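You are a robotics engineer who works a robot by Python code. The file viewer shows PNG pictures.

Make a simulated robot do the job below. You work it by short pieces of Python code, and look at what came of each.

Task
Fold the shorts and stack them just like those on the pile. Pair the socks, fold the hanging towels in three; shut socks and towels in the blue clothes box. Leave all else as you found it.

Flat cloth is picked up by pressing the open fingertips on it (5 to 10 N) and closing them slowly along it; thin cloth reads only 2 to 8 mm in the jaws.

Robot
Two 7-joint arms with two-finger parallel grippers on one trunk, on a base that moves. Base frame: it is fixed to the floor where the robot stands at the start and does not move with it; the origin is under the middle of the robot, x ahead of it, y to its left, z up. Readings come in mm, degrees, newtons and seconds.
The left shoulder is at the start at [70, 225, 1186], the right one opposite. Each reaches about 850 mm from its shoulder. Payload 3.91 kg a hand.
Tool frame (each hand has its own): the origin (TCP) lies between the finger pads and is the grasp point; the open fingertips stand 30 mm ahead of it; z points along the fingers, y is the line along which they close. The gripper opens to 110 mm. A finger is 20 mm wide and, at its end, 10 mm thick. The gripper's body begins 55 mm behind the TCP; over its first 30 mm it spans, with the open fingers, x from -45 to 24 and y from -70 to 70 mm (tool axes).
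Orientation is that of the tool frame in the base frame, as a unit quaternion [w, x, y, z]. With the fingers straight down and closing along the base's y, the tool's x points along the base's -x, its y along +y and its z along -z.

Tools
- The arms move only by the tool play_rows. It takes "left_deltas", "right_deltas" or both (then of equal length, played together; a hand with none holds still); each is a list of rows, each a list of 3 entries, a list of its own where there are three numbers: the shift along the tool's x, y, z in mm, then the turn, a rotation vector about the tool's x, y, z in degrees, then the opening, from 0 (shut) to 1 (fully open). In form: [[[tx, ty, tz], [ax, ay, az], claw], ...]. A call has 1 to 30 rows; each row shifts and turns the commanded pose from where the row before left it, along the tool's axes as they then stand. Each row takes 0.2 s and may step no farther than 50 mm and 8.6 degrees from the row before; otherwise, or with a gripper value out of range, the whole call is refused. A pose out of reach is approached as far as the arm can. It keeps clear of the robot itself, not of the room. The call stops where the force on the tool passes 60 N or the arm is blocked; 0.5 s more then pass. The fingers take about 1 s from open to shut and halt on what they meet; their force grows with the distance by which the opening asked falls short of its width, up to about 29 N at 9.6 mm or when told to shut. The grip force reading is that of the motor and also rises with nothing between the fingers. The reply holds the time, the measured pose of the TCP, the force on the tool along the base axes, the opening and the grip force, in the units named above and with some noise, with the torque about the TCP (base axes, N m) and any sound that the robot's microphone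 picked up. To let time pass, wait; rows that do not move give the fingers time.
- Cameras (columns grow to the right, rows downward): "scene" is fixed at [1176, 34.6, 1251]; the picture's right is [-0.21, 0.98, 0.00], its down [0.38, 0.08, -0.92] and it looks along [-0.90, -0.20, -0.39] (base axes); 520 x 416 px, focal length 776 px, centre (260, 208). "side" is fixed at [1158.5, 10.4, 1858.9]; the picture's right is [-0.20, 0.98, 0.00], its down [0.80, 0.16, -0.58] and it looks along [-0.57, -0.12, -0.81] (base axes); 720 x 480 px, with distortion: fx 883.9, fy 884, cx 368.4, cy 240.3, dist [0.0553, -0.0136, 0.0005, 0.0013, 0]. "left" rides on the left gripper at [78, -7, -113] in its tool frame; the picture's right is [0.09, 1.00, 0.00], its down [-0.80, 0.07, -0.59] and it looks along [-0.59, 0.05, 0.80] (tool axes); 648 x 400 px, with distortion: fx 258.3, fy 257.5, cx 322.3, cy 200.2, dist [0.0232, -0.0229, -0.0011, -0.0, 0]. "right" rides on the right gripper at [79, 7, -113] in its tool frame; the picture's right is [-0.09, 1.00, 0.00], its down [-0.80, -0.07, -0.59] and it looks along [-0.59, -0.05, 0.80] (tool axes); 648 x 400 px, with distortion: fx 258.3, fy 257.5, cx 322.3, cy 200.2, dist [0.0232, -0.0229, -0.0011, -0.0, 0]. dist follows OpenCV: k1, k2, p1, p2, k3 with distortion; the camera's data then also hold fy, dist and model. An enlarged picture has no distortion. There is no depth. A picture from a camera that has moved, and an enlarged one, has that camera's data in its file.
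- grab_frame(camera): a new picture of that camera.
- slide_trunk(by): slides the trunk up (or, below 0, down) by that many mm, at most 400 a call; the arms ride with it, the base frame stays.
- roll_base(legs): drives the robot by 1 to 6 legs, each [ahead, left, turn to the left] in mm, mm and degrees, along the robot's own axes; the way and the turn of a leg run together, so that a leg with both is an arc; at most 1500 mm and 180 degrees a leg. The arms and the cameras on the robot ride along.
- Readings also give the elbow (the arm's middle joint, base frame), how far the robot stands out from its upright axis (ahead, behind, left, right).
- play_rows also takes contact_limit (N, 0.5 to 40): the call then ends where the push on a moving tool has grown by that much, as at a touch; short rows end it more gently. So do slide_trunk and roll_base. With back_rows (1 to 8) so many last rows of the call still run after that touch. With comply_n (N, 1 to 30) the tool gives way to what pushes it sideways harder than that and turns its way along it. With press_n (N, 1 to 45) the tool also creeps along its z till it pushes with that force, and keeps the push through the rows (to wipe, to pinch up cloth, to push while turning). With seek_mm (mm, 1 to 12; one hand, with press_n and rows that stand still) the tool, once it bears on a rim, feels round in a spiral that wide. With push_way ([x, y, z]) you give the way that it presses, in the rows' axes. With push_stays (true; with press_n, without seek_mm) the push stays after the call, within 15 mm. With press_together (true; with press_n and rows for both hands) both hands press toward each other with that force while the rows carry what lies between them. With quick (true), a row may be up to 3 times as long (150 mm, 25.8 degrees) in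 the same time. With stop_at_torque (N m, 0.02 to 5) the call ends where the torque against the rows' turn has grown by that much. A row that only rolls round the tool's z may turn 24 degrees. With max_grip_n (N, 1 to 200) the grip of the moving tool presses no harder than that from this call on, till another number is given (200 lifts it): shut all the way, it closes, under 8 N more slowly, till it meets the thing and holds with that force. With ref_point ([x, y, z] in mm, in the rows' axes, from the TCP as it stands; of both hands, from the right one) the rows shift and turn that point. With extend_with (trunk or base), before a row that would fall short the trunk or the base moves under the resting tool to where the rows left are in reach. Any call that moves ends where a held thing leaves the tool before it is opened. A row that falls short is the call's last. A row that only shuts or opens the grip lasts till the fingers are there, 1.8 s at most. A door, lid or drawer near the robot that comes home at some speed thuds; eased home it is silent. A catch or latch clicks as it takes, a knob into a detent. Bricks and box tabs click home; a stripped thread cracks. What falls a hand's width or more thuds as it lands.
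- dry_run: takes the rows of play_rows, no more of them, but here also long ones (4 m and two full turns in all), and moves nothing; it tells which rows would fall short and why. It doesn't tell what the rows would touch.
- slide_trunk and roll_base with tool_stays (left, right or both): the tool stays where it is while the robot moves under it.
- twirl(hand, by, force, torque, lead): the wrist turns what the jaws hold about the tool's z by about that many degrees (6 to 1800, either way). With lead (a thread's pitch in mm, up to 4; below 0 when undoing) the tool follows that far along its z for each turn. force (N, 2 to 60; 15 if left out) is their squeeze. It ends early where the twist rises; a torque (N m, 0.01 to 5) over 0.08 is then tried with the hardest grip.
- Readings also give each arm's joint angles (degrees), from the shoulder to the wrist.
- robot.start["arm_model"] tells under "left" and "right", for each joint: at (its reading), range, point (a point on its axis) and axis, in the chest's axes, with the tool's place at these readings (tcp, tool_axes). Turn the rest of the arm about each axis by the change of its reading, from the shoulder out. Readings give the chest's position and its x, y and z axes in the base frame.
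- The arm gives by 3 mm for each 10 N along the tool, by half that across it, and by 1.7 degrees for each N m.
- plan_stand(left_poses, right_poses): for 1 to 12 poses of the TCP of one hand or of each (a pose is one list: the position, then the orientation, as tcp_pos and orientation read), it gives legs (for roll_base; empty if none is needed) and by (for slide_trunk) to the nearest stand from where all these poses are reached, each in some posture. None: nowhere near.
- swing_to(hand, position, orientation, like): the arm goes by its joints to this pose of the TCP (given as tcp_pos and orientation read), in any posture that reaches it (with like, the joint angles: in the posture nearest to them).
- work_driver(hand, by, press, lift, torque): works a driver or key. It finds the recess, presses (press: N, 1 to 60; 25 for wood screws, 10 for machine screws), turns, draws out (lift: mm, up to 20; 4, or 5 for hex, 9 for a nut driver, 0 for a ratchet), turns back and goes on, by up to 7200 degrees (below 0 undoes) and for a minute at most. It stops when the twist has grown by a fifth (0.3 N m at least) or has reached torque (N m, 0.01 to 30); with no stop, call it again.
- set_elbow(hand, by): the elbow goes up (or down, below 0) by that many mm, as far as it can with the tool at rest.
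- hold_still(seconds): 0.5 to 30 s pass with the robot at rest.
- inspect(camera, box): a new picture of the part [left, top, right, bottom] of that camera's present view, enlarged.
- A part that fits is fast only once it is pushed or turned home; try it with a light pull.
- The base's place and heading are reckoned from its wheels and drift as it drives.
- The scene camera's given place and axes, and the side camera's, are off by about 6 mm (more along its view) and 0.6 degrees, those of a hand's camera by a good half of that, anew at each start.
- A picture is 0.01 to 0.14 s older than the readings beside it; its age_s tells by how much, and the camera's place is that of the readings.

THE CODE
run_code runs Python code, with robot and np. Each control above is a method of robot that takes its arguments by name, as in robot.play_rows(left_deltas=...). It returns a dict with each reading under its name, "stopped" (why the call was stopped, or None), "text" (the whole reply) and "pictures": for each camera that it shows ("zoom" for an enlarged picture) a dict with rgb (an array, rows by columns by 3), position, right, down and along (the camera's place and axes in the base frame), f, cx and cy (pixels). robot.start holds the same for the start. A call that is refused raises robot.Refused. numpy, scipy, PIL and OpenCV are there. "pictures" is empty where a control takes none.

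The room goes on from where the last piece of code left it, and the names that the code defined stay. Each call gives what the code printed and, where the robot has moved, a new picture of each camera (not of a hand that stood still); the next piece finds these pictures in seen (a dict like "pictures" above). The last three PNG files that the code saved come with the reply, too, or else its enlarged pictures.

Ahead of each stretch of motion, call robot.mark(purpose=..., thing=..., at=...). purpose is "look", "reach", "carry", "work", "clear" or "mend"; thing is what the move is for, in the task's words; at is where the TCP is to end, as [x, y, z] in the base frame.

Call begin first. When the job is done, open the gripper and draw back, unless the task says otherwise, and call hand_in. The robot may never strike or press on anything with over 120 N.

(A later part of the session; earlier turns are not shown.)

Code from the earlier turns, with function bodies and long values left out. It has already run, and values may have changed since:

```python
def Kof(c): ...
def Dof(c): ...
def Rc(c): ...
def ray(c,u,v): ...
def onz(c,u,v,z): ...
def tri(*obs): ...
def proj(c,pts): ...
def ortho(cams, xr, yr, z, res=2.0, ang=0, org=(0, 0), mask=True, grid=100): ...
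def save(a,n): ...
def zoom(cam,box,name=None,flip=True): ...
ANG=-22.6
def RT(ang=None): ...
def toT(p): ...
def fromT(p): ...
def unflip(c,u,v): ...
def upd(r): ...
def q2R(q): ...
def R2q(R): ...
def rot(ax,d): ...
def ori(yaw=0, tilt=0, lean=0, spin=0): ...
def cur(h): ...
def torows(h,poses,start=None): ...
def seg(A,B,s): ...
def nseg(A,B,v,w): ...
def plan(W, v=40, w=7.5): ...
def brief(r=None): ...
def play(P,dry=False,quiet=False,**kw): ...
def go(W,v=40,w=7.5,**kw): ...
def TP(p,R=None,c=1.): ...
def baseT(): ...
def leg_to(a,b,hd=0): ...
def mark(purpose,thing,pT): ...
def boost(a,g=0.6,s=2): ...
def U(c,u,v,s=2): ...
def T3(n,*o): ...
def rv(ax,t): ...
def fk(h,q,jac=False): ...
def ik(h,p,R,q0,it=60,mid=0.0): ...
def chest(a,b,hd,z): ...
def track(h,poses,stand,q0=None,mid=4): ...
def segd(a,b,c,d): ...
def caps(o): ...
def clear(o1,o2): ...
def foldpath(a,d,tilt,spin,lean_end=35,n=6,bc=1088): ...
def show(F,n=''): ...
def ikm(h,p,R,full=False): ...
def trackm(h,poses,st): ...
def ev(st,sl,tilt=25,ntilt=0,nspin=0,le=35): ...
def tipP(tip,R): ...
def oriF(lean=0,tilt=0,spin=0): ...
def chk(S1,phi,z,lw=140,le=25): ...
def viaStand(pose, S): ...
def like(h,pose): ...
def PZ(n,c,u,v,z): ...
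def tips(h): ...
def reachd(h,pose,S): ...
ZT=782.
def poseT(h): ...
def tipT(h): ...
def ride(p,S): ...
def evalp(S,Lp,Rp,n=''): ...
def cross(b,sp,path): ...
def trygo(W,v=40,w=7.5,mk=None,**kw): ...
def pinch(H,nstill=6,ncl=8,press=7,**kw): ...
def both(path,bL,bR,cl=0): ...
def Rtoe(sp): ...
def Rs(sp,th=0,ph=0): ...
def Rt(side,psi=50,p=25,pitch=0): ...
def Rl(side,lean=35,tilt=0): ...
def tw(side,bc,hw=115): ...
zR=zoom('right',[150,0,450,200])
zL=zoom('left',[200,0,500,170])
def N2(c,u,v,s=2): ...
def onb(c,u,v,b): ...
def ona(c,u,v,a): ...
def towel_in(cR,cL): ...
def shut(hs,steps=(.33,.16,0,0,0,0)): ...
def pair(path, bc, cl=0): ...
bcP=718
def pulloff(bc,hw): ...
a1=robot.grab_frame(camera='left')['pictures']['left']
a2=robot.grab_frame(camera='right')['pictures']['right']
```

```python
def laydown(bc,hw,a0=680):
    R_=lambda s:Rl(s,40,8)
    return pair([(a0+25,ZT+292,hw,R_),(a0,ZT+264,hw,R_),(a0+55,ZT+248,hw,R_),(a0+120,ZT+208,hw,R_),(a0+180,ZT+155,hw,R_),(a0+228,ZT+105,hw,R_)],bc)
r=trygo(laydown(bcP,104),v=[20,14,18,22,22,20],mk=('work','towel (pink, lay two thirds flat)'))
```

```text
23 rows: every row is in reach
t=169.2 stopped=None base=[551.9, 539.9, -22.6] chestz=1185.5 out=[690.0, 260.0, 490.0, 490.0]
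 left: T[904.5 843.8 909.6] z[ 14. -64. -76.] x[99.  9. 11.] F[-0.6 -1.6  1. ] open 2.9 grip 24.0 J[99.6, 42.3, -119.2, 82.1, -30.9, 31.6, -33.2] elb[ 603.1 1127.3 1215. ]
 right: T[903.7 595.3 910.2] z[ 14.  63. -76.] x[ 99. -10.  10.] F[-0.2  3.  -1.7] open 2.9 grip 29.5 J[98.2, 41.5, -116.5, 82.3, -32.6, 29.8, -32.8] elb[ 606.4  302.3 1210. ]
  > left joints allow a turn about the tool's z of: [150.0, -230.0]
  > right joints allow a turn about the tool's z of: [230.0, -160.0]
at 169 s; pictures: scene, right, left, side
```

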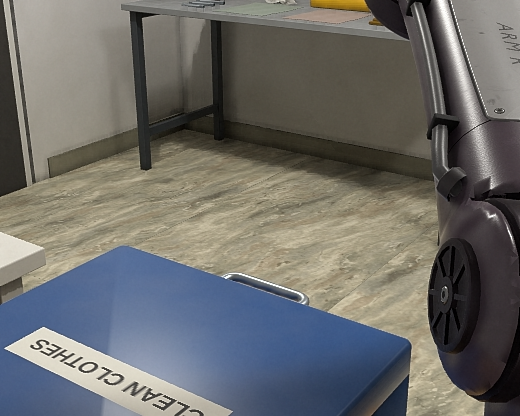

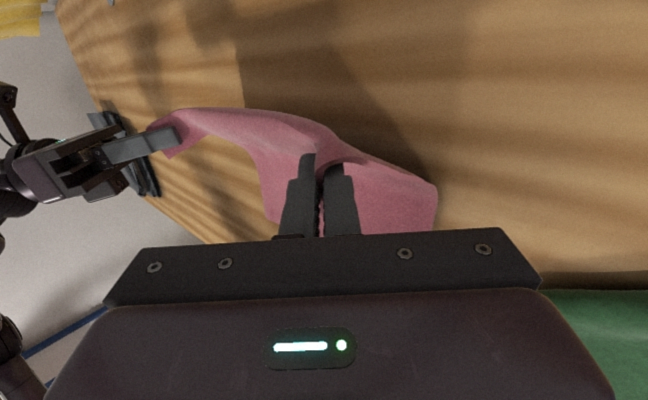

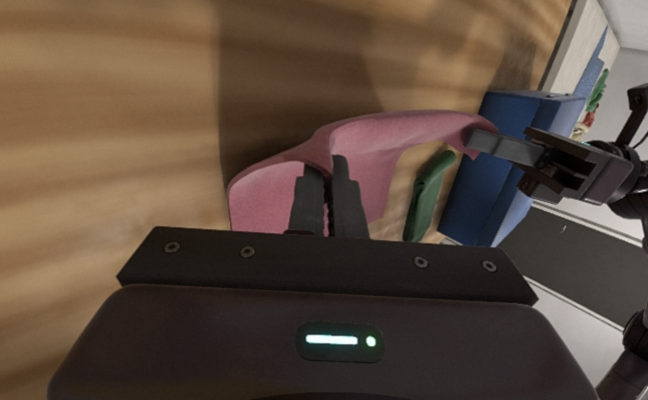

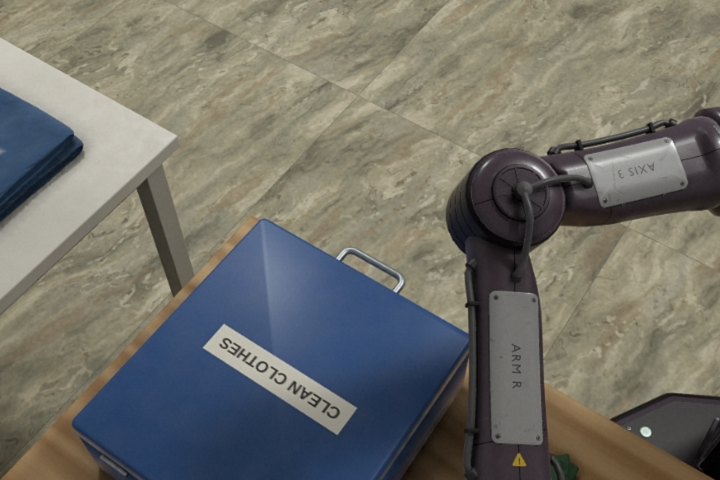

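```python
V15=dict(seen)
save(np.hstack([ortho([V15['left']],(660,1000),(540,900),786,.6,ang=ANG,grid=50),ortho([V15['right']],(660,1000),(540,900),786,.6,ang=ANG,grid=50)]),'o.png')
save(np.hstack([boost(zoom('left',[215,90,505,245])['rgb'],.8,s=1),boost(zoom('right',[140,90,450,245])['rgb'],.8,s=1)]),'z1.png')
PZ('E2 L',V15['right'],266,219,786);PZ('E2 R',V15['left'],382,217,786)
```

```text
E2 L [728.5 858.  786. ]
E2 R [729.8 573.4 786. ]
at 169 s; pictures: o.png, z1.png
```

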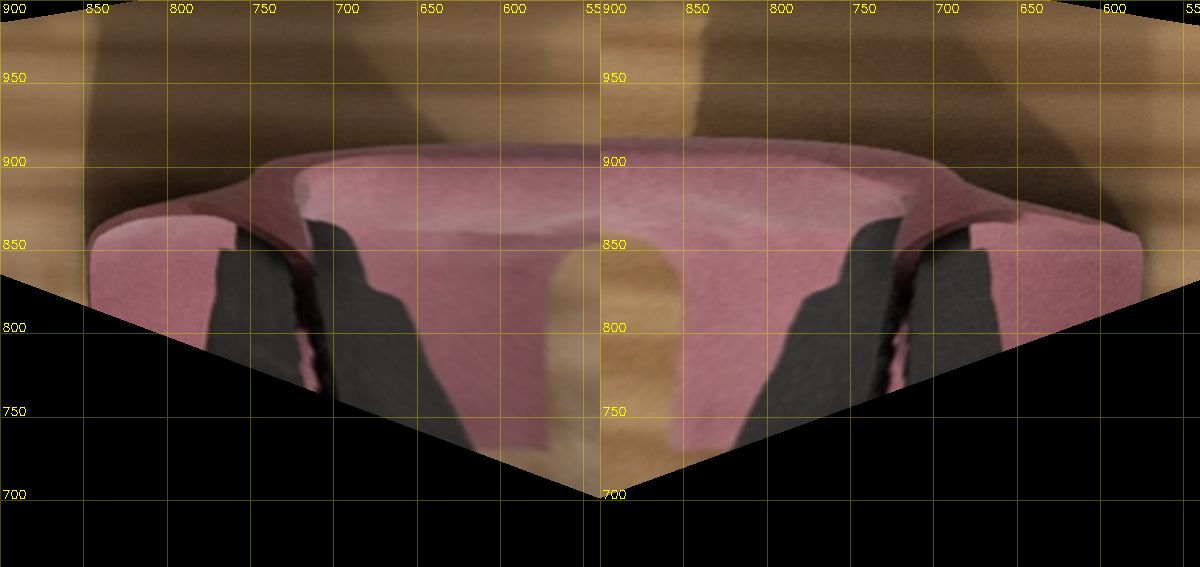

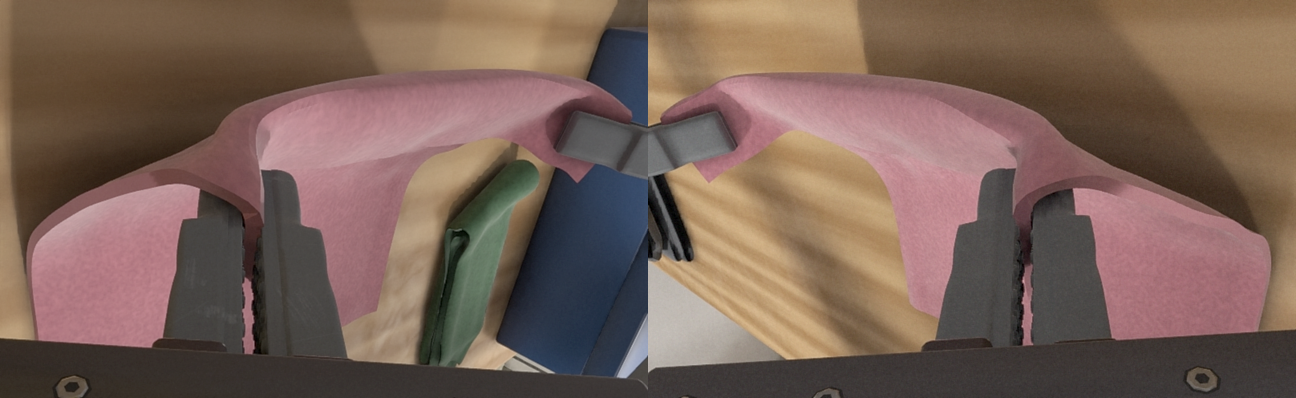

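```python
bcP=715
def foldback(bc,hw,E2,ae):
    return pair([(E2+195,ZT+86,hw-1,lambda s:Rl(s,40,8)),(E2+186,ZT+62,hw,lambda s:Rl(s,41,8)),(E2+158,ZT+38,hw,lambda s:Rl(s,42,5)),(ae,ZT+22,hw,lambda s:Rl(s,44,0))],bc)
r=trygo(foldback(bcP,108,729,853),v=[14,14,14,12],mk=('work','towel (pink, first fold)'))
V16=dict(seen)
```

```text
10 rows: every row is in reach
t=172.0 stopped=None base=[551.9, 539.9, -22.6] chestz=1186.2 out=[660.0, 260.0, 490.0, 490.0]
 left: T[852.7 843.1 825.5] z[  0. -69. -72.] x[100.   0.   0.] F[-0.3 -0.8  0.3] open 2.9 grip 23.2 J[90.0, 42.0, -122.2, 80.5, -24.6, 36.1, -37.7] elb[ 605.7 1126.3 1176. ]
 right: T[852.4 586.  824.8] z[ -1.  70. -72.] x[100.   0.  -0.] F[ 1.8  1.5 -1. ] open 2.9 grip 29.3 J[87.8, 42.3, -118.7, 79.7, -27.5, 35.9, -39.7] elb[ 604.4  299.3 1168. ]
  > left joints allow a turn about the tool's z of: [150.0, -240.0]
  > right joints allow a turn about the tool's z of: [240.0, -150.0]
at 172 s; pictures: scene, right, left, side
```

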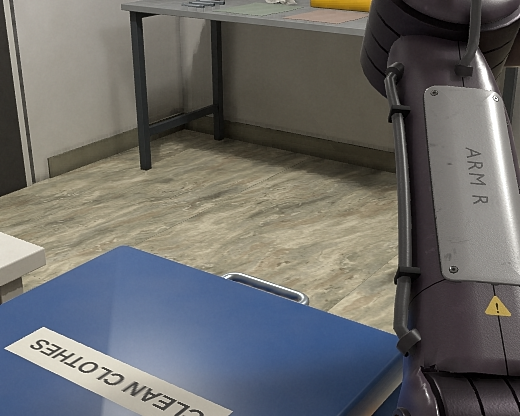

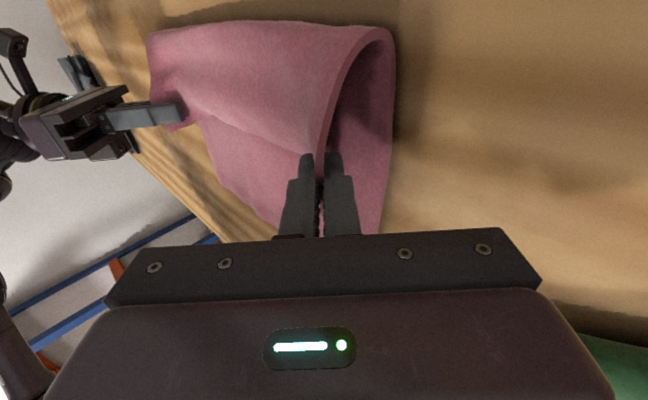

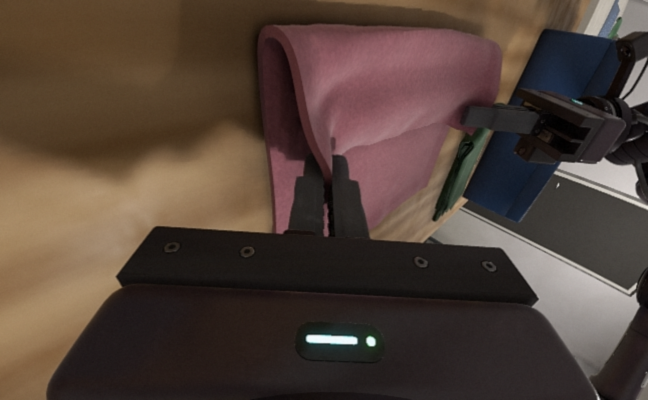

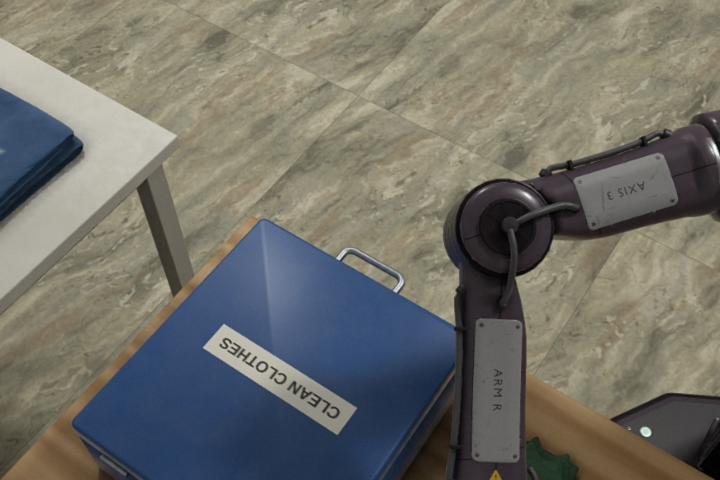

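```python
save(np.hstack([ortho([V16['left']],(690,970),(540,900),788,.6,ang=ANG,grid=50),ortho([V16['right']],(690,970),(540,900),788,.6,ang=ANG,grid=50)]),'o.png')
T3('fold L',(V16['left'],266,26),(V16['right'],150,34));T3('fold R',(V16['left'],498,42),(V16['right'],385,27))
PZ('E1 mid',V16['left'],400,135,792);PZ('E1 mid',V16['right'],260,137,792);PZ('E2 L',V16['right'],219,181,786);PZ('E2 R',V16['left'],420,192,786)
```

```text
fold L [992.5 851.5 871.7] [14. 14.]
fold R [987.7 581.1 876.3] [12. 12.]
E1 mid [880.6 587.2 792. ]
E1 mid [881.4 814.6 792. ]
E2 L [772.5 995.5 786. ]
E2 R [748.7 453.7 786. ]
at 172 s; pictures: o.png
```

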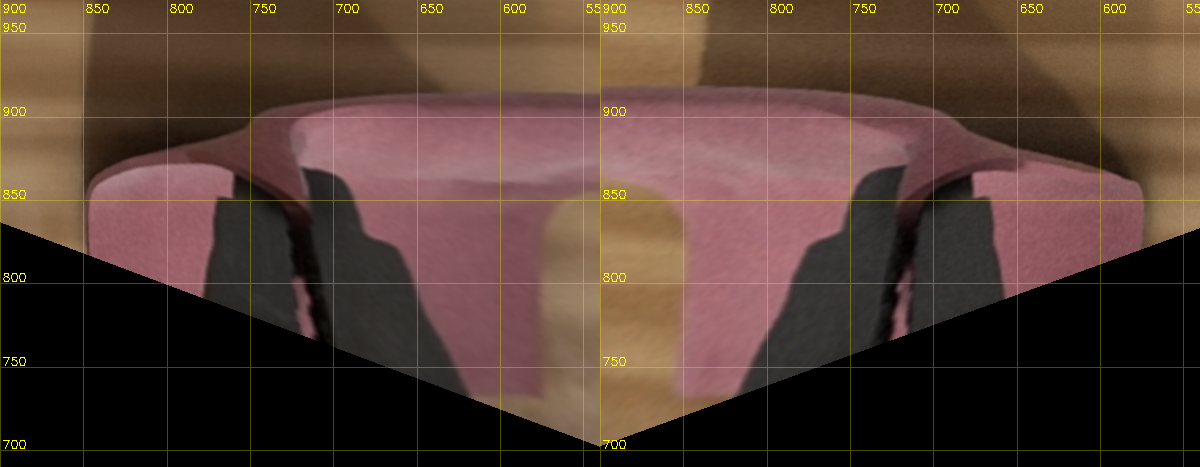

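```python
def grab(*cs): return {c:robot.grab_frame(camera=c)['pictures'][c] for c in (cs or ('left','right'))}
V16=grab()
save(np.hstack([ortho([V16['left']],(690,970),(540,900),788,.6,ang=ANG,grid=50),ortho([V16['right']],(690,970),(540,900),788,.6,ang=ANG,grid=50)]),'o.png')
T3('fold L',(V16['left'],266,26),(V16['right'],150,34));T3('fold R',(V16['left'],498,42),(V16['right'],385,27))
PZ('E1 mid',V16['left'],400,135,792);PZ('E1 mid',V16['right'],260,137,792);PZ('E2 L',V16['right'],219,181,786);PZ('E2 R',V16['left'],420,192,786)
```

```text
fold L [924.5 855.4 797.4] [0.4 0.4]
fold R [921.4 568.9 800.9] [1.7 1.7]
E1 mid [844.  708.7 792. ]
E1 mid [846.5 695.4 792. ]
E2 L [737.1 855.8 786. ]
E2 R [724.2 585.1 786. ]
at 172 s; pictures: o.png
```

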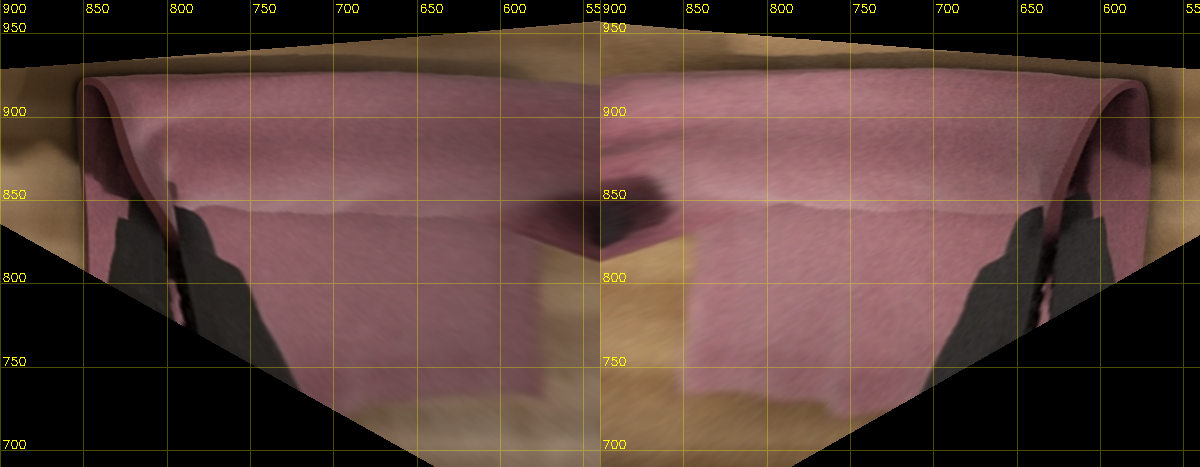

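```python
def release_side(bc,hw,ae,E2,hw2):
    return pair([(ae-5,ZT+23,hw,lambda s:Rl(s,44,0),0),(ae-5,ZT+24,hw+2,lambda s:Rl(s,44,0),.17),(ae-5,ZT+27,hw+12,lambda s:Rl(s,44,0),.2),(ae-5,ZT+42,hw+52,lambda s:Rl(s,42,0),.22),
       (E2+60,ZT+85,hw+45,lambda s:oriF(18*s,0,s*135),.33),(E2+18,ZT+62,hw2,lambda s:oriF(0,0,s*90),.33)],bc)
r=trygo(release_side(bcP,108,853,733,112),v=[5,2,5,14,30,30],w=8.3,mk=('reach','towel (pink, near edge)'))
V17=grab()
save(np.hstack([ortho([V17['left']],(690,970),(540,900),786,.6,ang=ANG,grid=50),ortho([V17['right']],(690,970),(540,900),786,.6,ang=ANG,grid=50)]),'o.png')
```

```text
23 rows: every row is in reach
t=177.6 stopped=None base=[551.9, 539.9, -22.6] chestz=1184.1 out=[510.0, 260.0, 430.0, 430.0]
 left: T[750.5 825.9 874.8] z[  -0.   -0. -100.] x[ -0. 100.  -0.] F[0.3 0.5 1. ] open 34.5 grip 0.1 J[101.9, 30.5, -113.1, 105.2, -70.9, 5.5, 73.7] elb[ 634.8 1074.5 1232. ]
 right: T[750.6 602.8 873.9] z[   0.   -0. -100.] x[   0. -100.    0.] F[1.6 0.5 0.4] open 35.7 grip 0.1 J[100.0, 30.6, -110.8, 104.8, -72.6, 4.1, 73.2] elb[ 635.8  351.3 1224. ]
  > left joints allow a turn about the tool's z of: [260.0, -100.0]
  > right joints allow a turn about the tool's z of: [100.0, -260.0]
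at 178 s; pictures: scene, right, left, side, o.png
```

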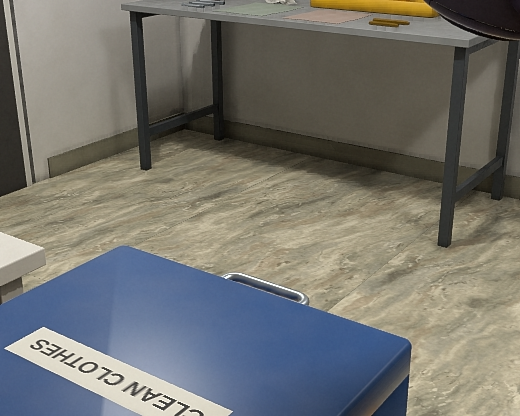

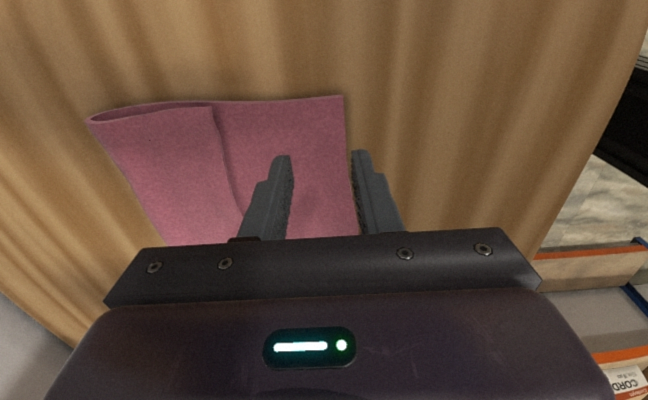

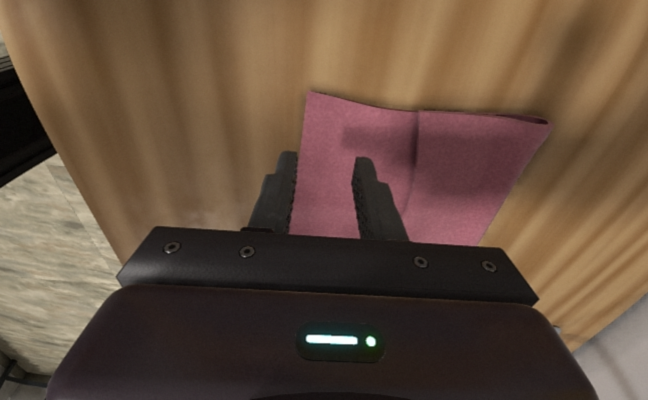

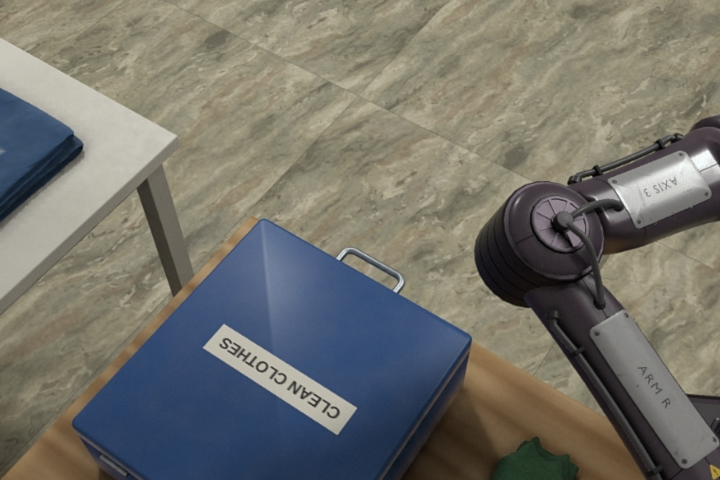

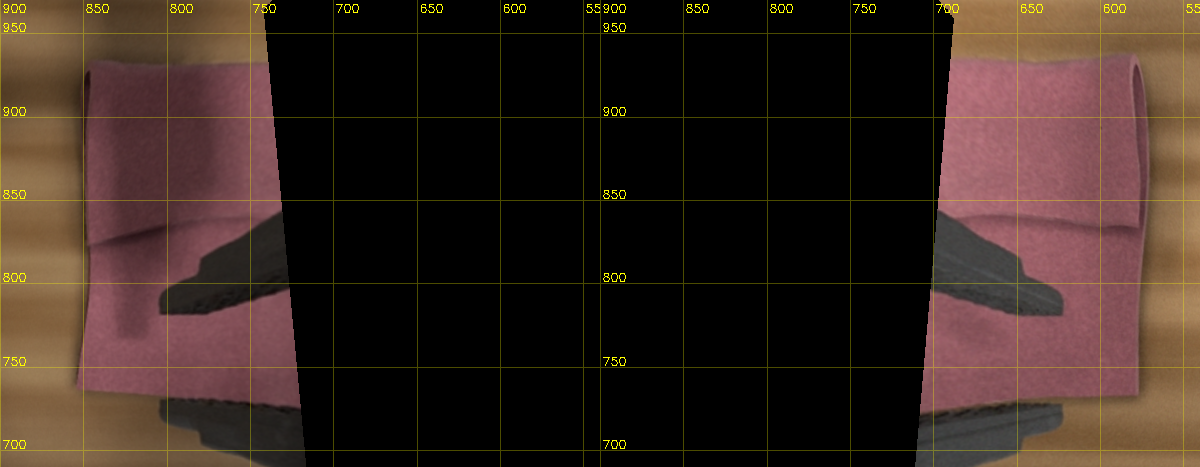

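```python
W={'left':[TP(*tipP([750.5,827,ZT+13],oriF(0,0,-90)),.33)],'right':[TP(*tipP([748.5,602,ZT+13],oriF(0,0,90)),.33)]}
r=trygo(W,v=16,mk=('reach','towel (pink, near edge)'),quiet=True)
mark('work','towel (pink, pinch the near edge)',[764,827,ZT+31])
r=pinch({'left':([0,0,0],[14,0,0]),'right':([0,0,0],[14,0,0])},nstill=6,ncl=4,press=7);print(tips('left'),tips('right'))
save(np.hstack([boost(zoom('left',[220,80,420,230])['rgb'],.8,s=1),boost(zoom('right',[220,80,420,230])['rgb'],.8,s=1)]),'z1.png')
```

```text
4 rows: every row is in reach
t=182.0 stopped=None base=[551.9, 539.9, -22.6] chestz=1184.6 out=[520.0, 260.0, 420.0, 420.0]
 left: T[763.2 827.  813.5] z[  -0.   -0. -100.] x[ -0. 100.  -0.] F[-2.3 -1.4  7.1] open 8.4 grip 3.2 J[95.1, 27.4, -117.1, 97.3, -64.7, 1.5, 69.2] elb[ 645.1 1060.3 1200. ]
 right: T[761.9 602.8 813.2] z[   1.    0. -100.] x[  -0. -100.   -0.] F[-2.7  0.6  7.2] open 8.7 grip 4.4 J[93.6, 27.6, -115.0, 97.3, -66.1, -0.1, 69.3] elb[ 645.3  365.  1193. ]
  > left joints allow a turn about the tool's z of: [250.0, -110.0]
  > right joints allow a turn about the tool's z of: [110.0, -250.0]
[array([758.9, 826.9, 783.5]), array([767.3, 826.9, 783.5])] [array([766.4, 602.9, 783.2]), array([757.7, 602.9, 783.2])]
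at 182 s; pictures: scene, right, left, side, z1.png
```

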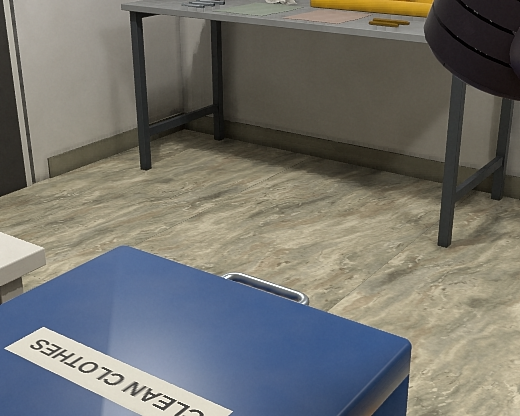

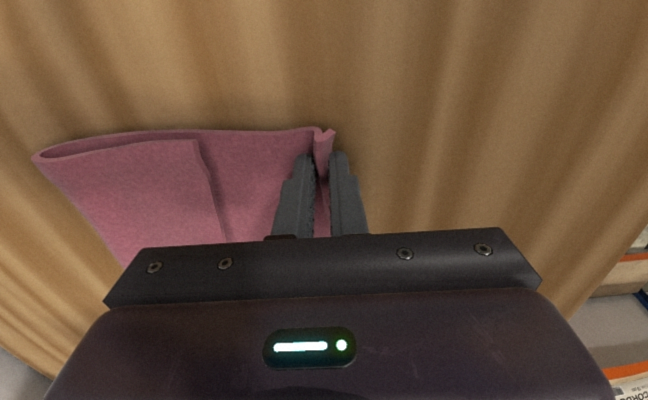

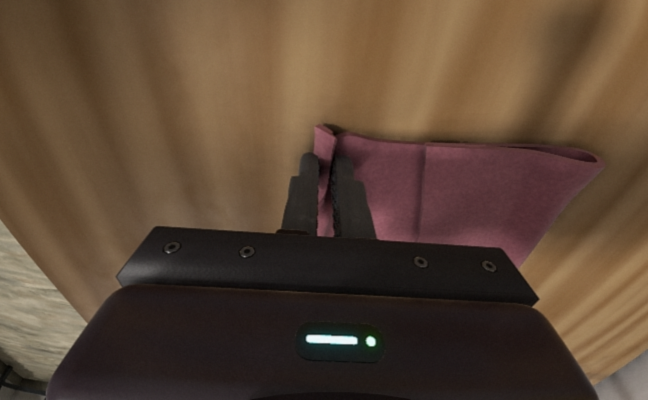

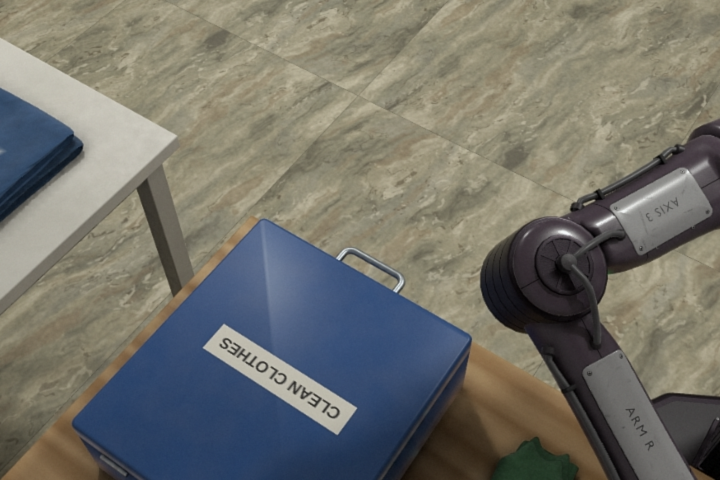

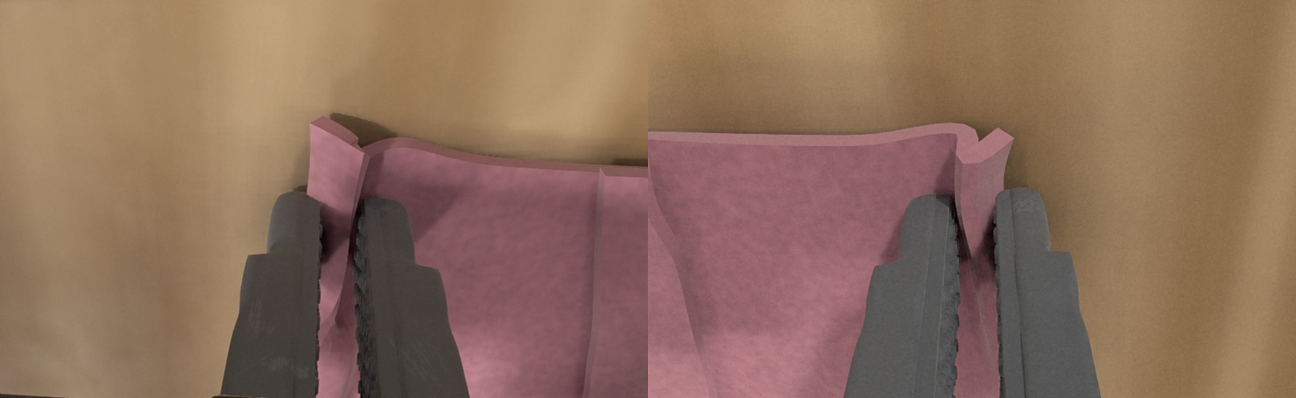

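```python
def fold2(bL,bR,a0,ae):
    d=ae-a0
    return both([(a0+2,ZT+14,0,0),(a0+.12*d,ZT+38,-2,0),(a0+.34*d,ZT+56,-5,0),(a0+.62*d,ZT+57,-9,0),(a0+.87*d,ZT+42,-13,0),(ae,ZT+21,-15,0)],bL,bR)
r=trygo(fold2(826,602,763,879),v=[8,14,15,16,16,12],mk=('work','towel (pink, second fold)'))
V18=grab();save(np.hstack([boost(zoom('left',[200,60,450,230])['rgb'],.8,s=1),boost(zoom('right',[200,60,450,230])['rgb'],.8,s=1)]),'z1.png')
save(np.hstack([ortho([V18['left']],(760,970),(540,900),792,.6,ang=ANG,grid=50),ortho([V18['right']],(760,970),(540,900),792,.6,ang=ANG,grid=50)]),'o.png')
```

```text
16 rows: every row is in reach
t=186.4 stopped=None base=[551.9, 539.9, -22.6] chestz=1186.7 out=[700.0, 260.0, 290.0, 290.0]
 left: T[888.  826.4 829.4] z[-26.   0. -97.] x[  0. 100.   0.] F[-0.6  0.1  1.4] open 3.8 grip 21.8 J[90.5, -5.0, -137.4, 33.5, -73.9, 48.4, 39.1] elb[ 668.9  899.1 1175. ]
 right: T[890.5 602.5 828.1] z[-26.  -0. -97.] x[   0. -100.    0.] F[-1.2  0.7  0.5] open 4.1 grip 25.4 J[89.6, -6.9, -140.4, 30.5, -73.5, 51.6, 38.5] elb[ 667.   536.5 1169. ]
  > left joints allow a turn about the tool's z of: [220.0, -140.0]
  > right joints allow a turn about the tool's z of: [140.0, -220.0]
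at 187 s; pictures: scene, right, left, side, z1.png, o.png
```

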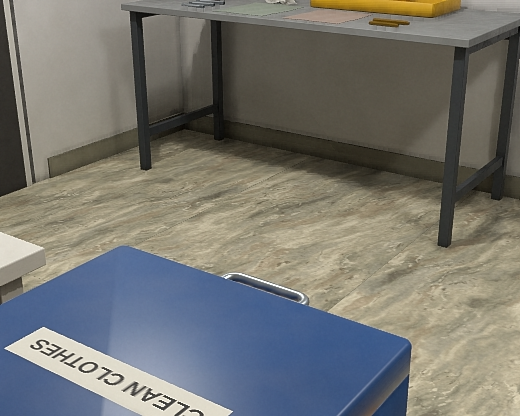

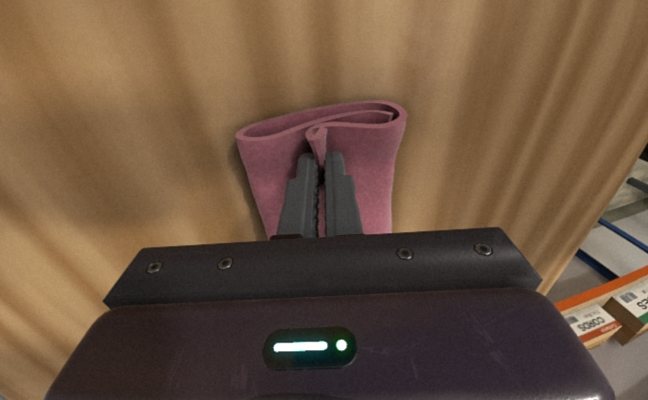

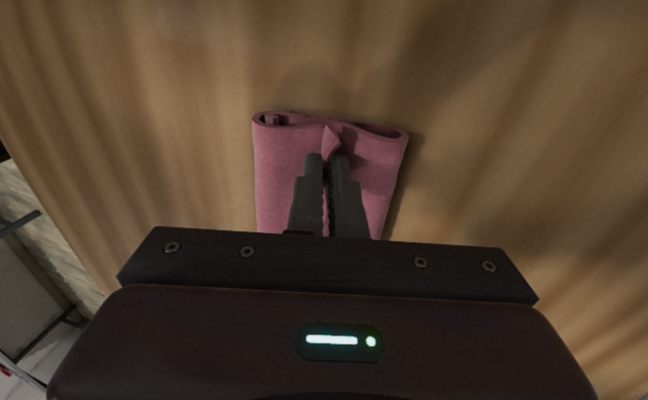

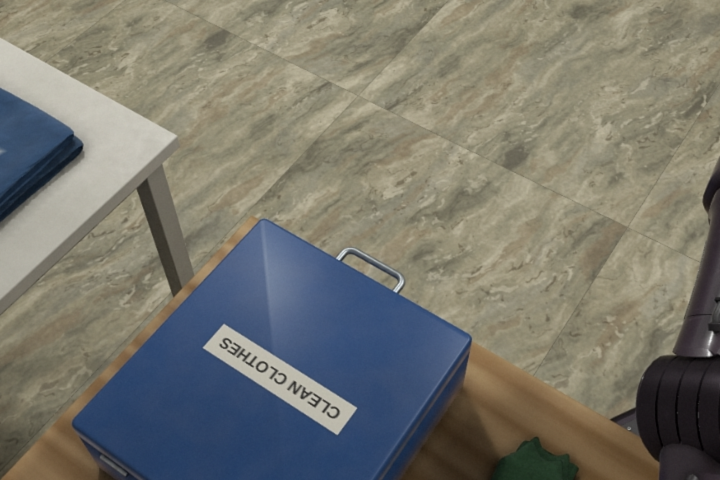

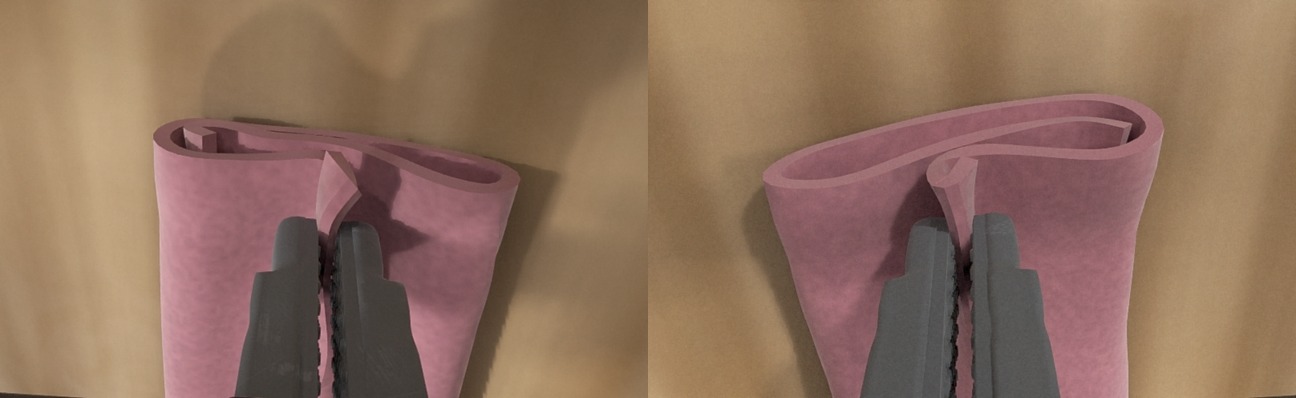

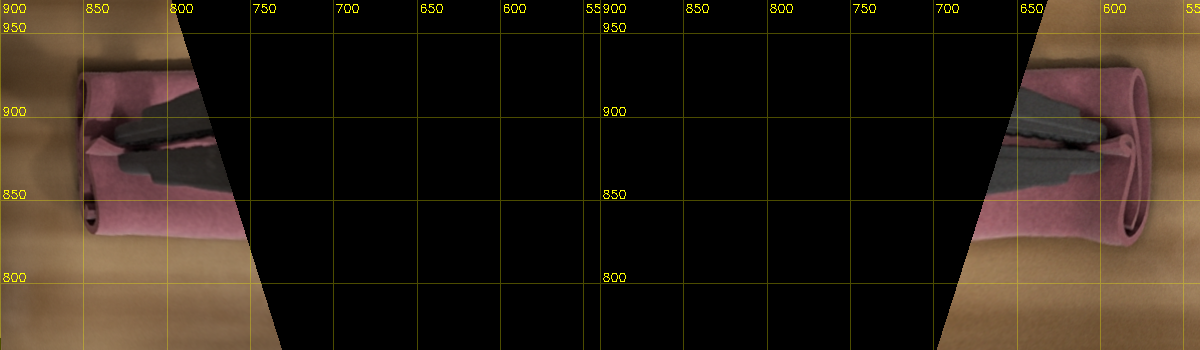

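```python
def release2(bL,bR,ae):
    return both([(ae+4,ZT+21,-13,0,.15),(ae+11,ZT+22,-10,0,.26),(ae+52,ZT+22,2,0,.26),(ae+25,ZT+95,8,0,.4)],bL,bR)
r=trygo(release2(826,602,879),v=[3,4,10,25],mk=('clear','towel (pink)'))
V19=grab();save(np.hstack([boost(zoom('left',[190,60,440,230])['rgb'],.8,s=1),boost(zoom('right',[210,60,460,230])['rgb'],.8,s=1)]),'z1.png')
save(np.hstack([ortho([V19['left']],(760,970),(540,900),795,.6,ang=ANG,grid=50),ortho([V19['right']],(760,970),(540,900),795,.6,ang=ANG,grid=50)]),'o.png')
```

```text
12 rows: every row is in reach
t=190.1 stopped=None base=[551.9, 539.9, -22.6] chestz=1184.9 out=[650.0, 260.0, 380.0, 380.0]
 left: T[898.8 826.2 907.1] z[ 14.   0. -99.] x[  0. 100.   0.] F[-0.5 -0.3  0.1] open 44.1 grip 0.2 J[105.2, 18.3, -118.6, 75.7, -65.9, 12.8, 58.3] elb[ 654.  1015.3 1252. ]
 right: T[896.2 601.3 907.6] z[ 14.  -0. -99.] x[  -0. -100.   -0.] F[-0.2  0.8 -1. ] open 44.1 grip 0.1 J[104.7, 18.7, -117.3, 76.1, -66.8, 11.9, 58.5] elb[ 654.1  408.8 1250. ]
  > left joints allow a turn about the tool's z of: [240.0, -120.0]
  > right joints allow a turn about the tool's z of: [120.0, -250.0]
at 190 s; pictures: scene, right, left, side, z1.png, o.png
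```

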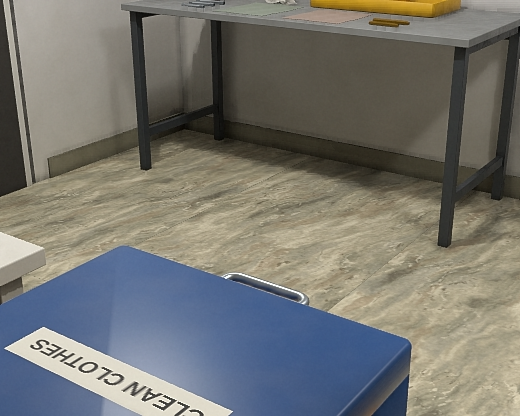

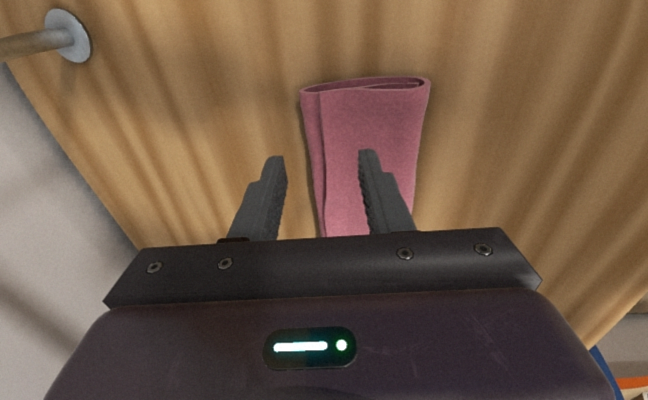

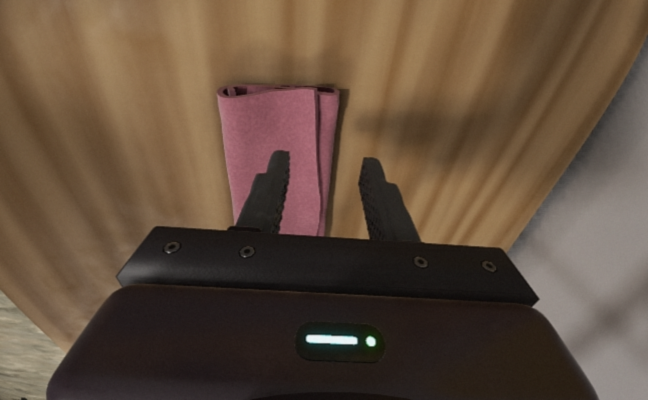

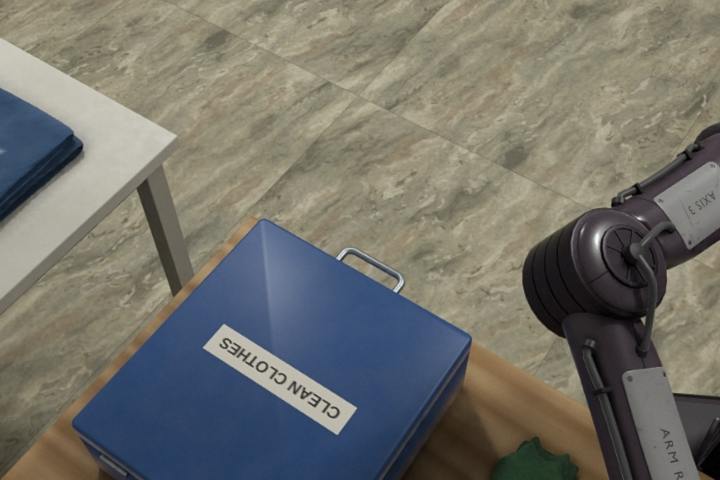

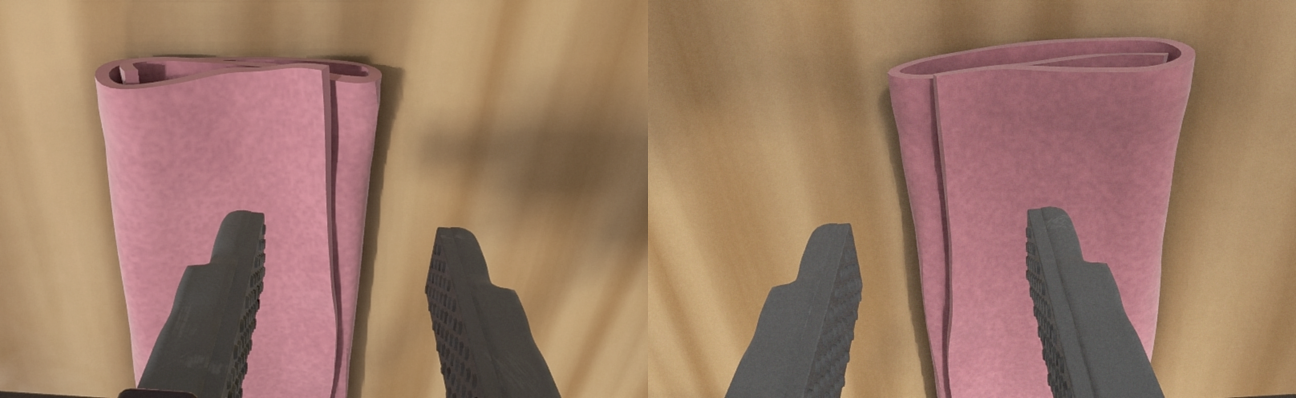

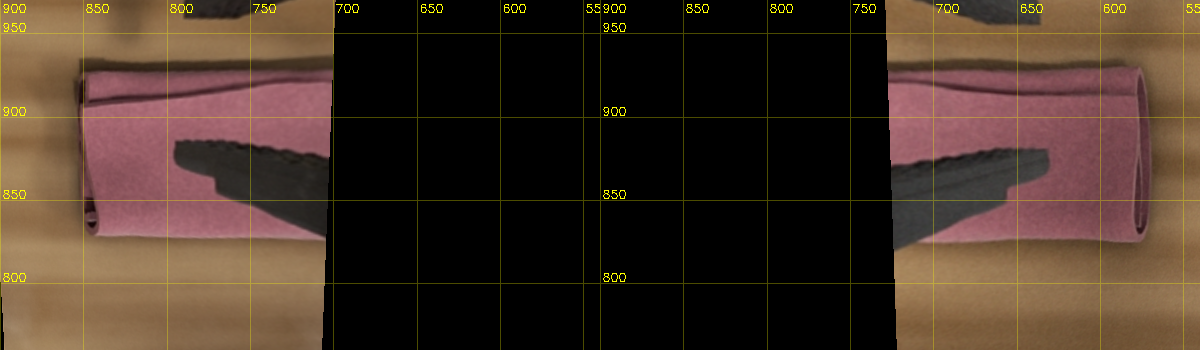

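```python
mark('reach','hanging towel (yellow)',[899,1166,907])
r=upd(robot.roll_base(legs=[leg_to(305,1052,0)]));print(baseT())
W={'left':[TP(*tipP([905,1210,945],oriF(-15,35,-140)),.5),TP(*tipP([985,1232,975],Rt(-1,46,18)),.5)],'right':[TP(*tipP([905,895,945],oriF(15,35,140)),.5),TP(*tipP([985,872,975],Rt(1,46,18)),.5)]}
r=trygo(W,w=8.3,mk=('reach','hanging towel (yellow)'))
V20=grab();zR=zoom('right',[150,0,450,200]);zL=zoom('left',[200,0,500,200]);save(boost(zR['rgb'],.8),'z1.png');save(boost(zL['rgb'],.8),'z2.png')
```

```text
(array([ 301.8, 1061.9]), 0.20000000000000284)
18 rows: every row is in reach
t=197.5 stopped=None base=[686.7, 864.5, -22.5] chestz=1183.8 out=[710.0, 260.0, 550.0, 550.0]
 left: T[ 966.5 1251.7  984.1] z[ 66. -69. -31.] x[ 22. -22.  95.] F[-0.7 -0.7  0.2] open 56.0 grip 0.0 J[96.9, 58.3, -122.4, 91.2, 9.1, 13.9, -91.2] elb[ 545.6 1533.4 1194. ]
 right: T[966.8 851.1 983.8] z[ 66.  68. -31.] x[21. 22. 95.] F[ 0.2  1.3 -2.7] open 55.1 grip 0.0 J[96.2, 60.8, -121.4, 90.5, 8.5, 16.1, -92.6] elb[ 537.1  583.2 1191. ]
  > left joints allow a turn about the tool's z of: [90.0, -330.0]
  > right joints allow a turn about the tool's z of: [330.0, -90.0]
at 198 s; pictures: scene, right, left, side, z1.png, z2.png
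```

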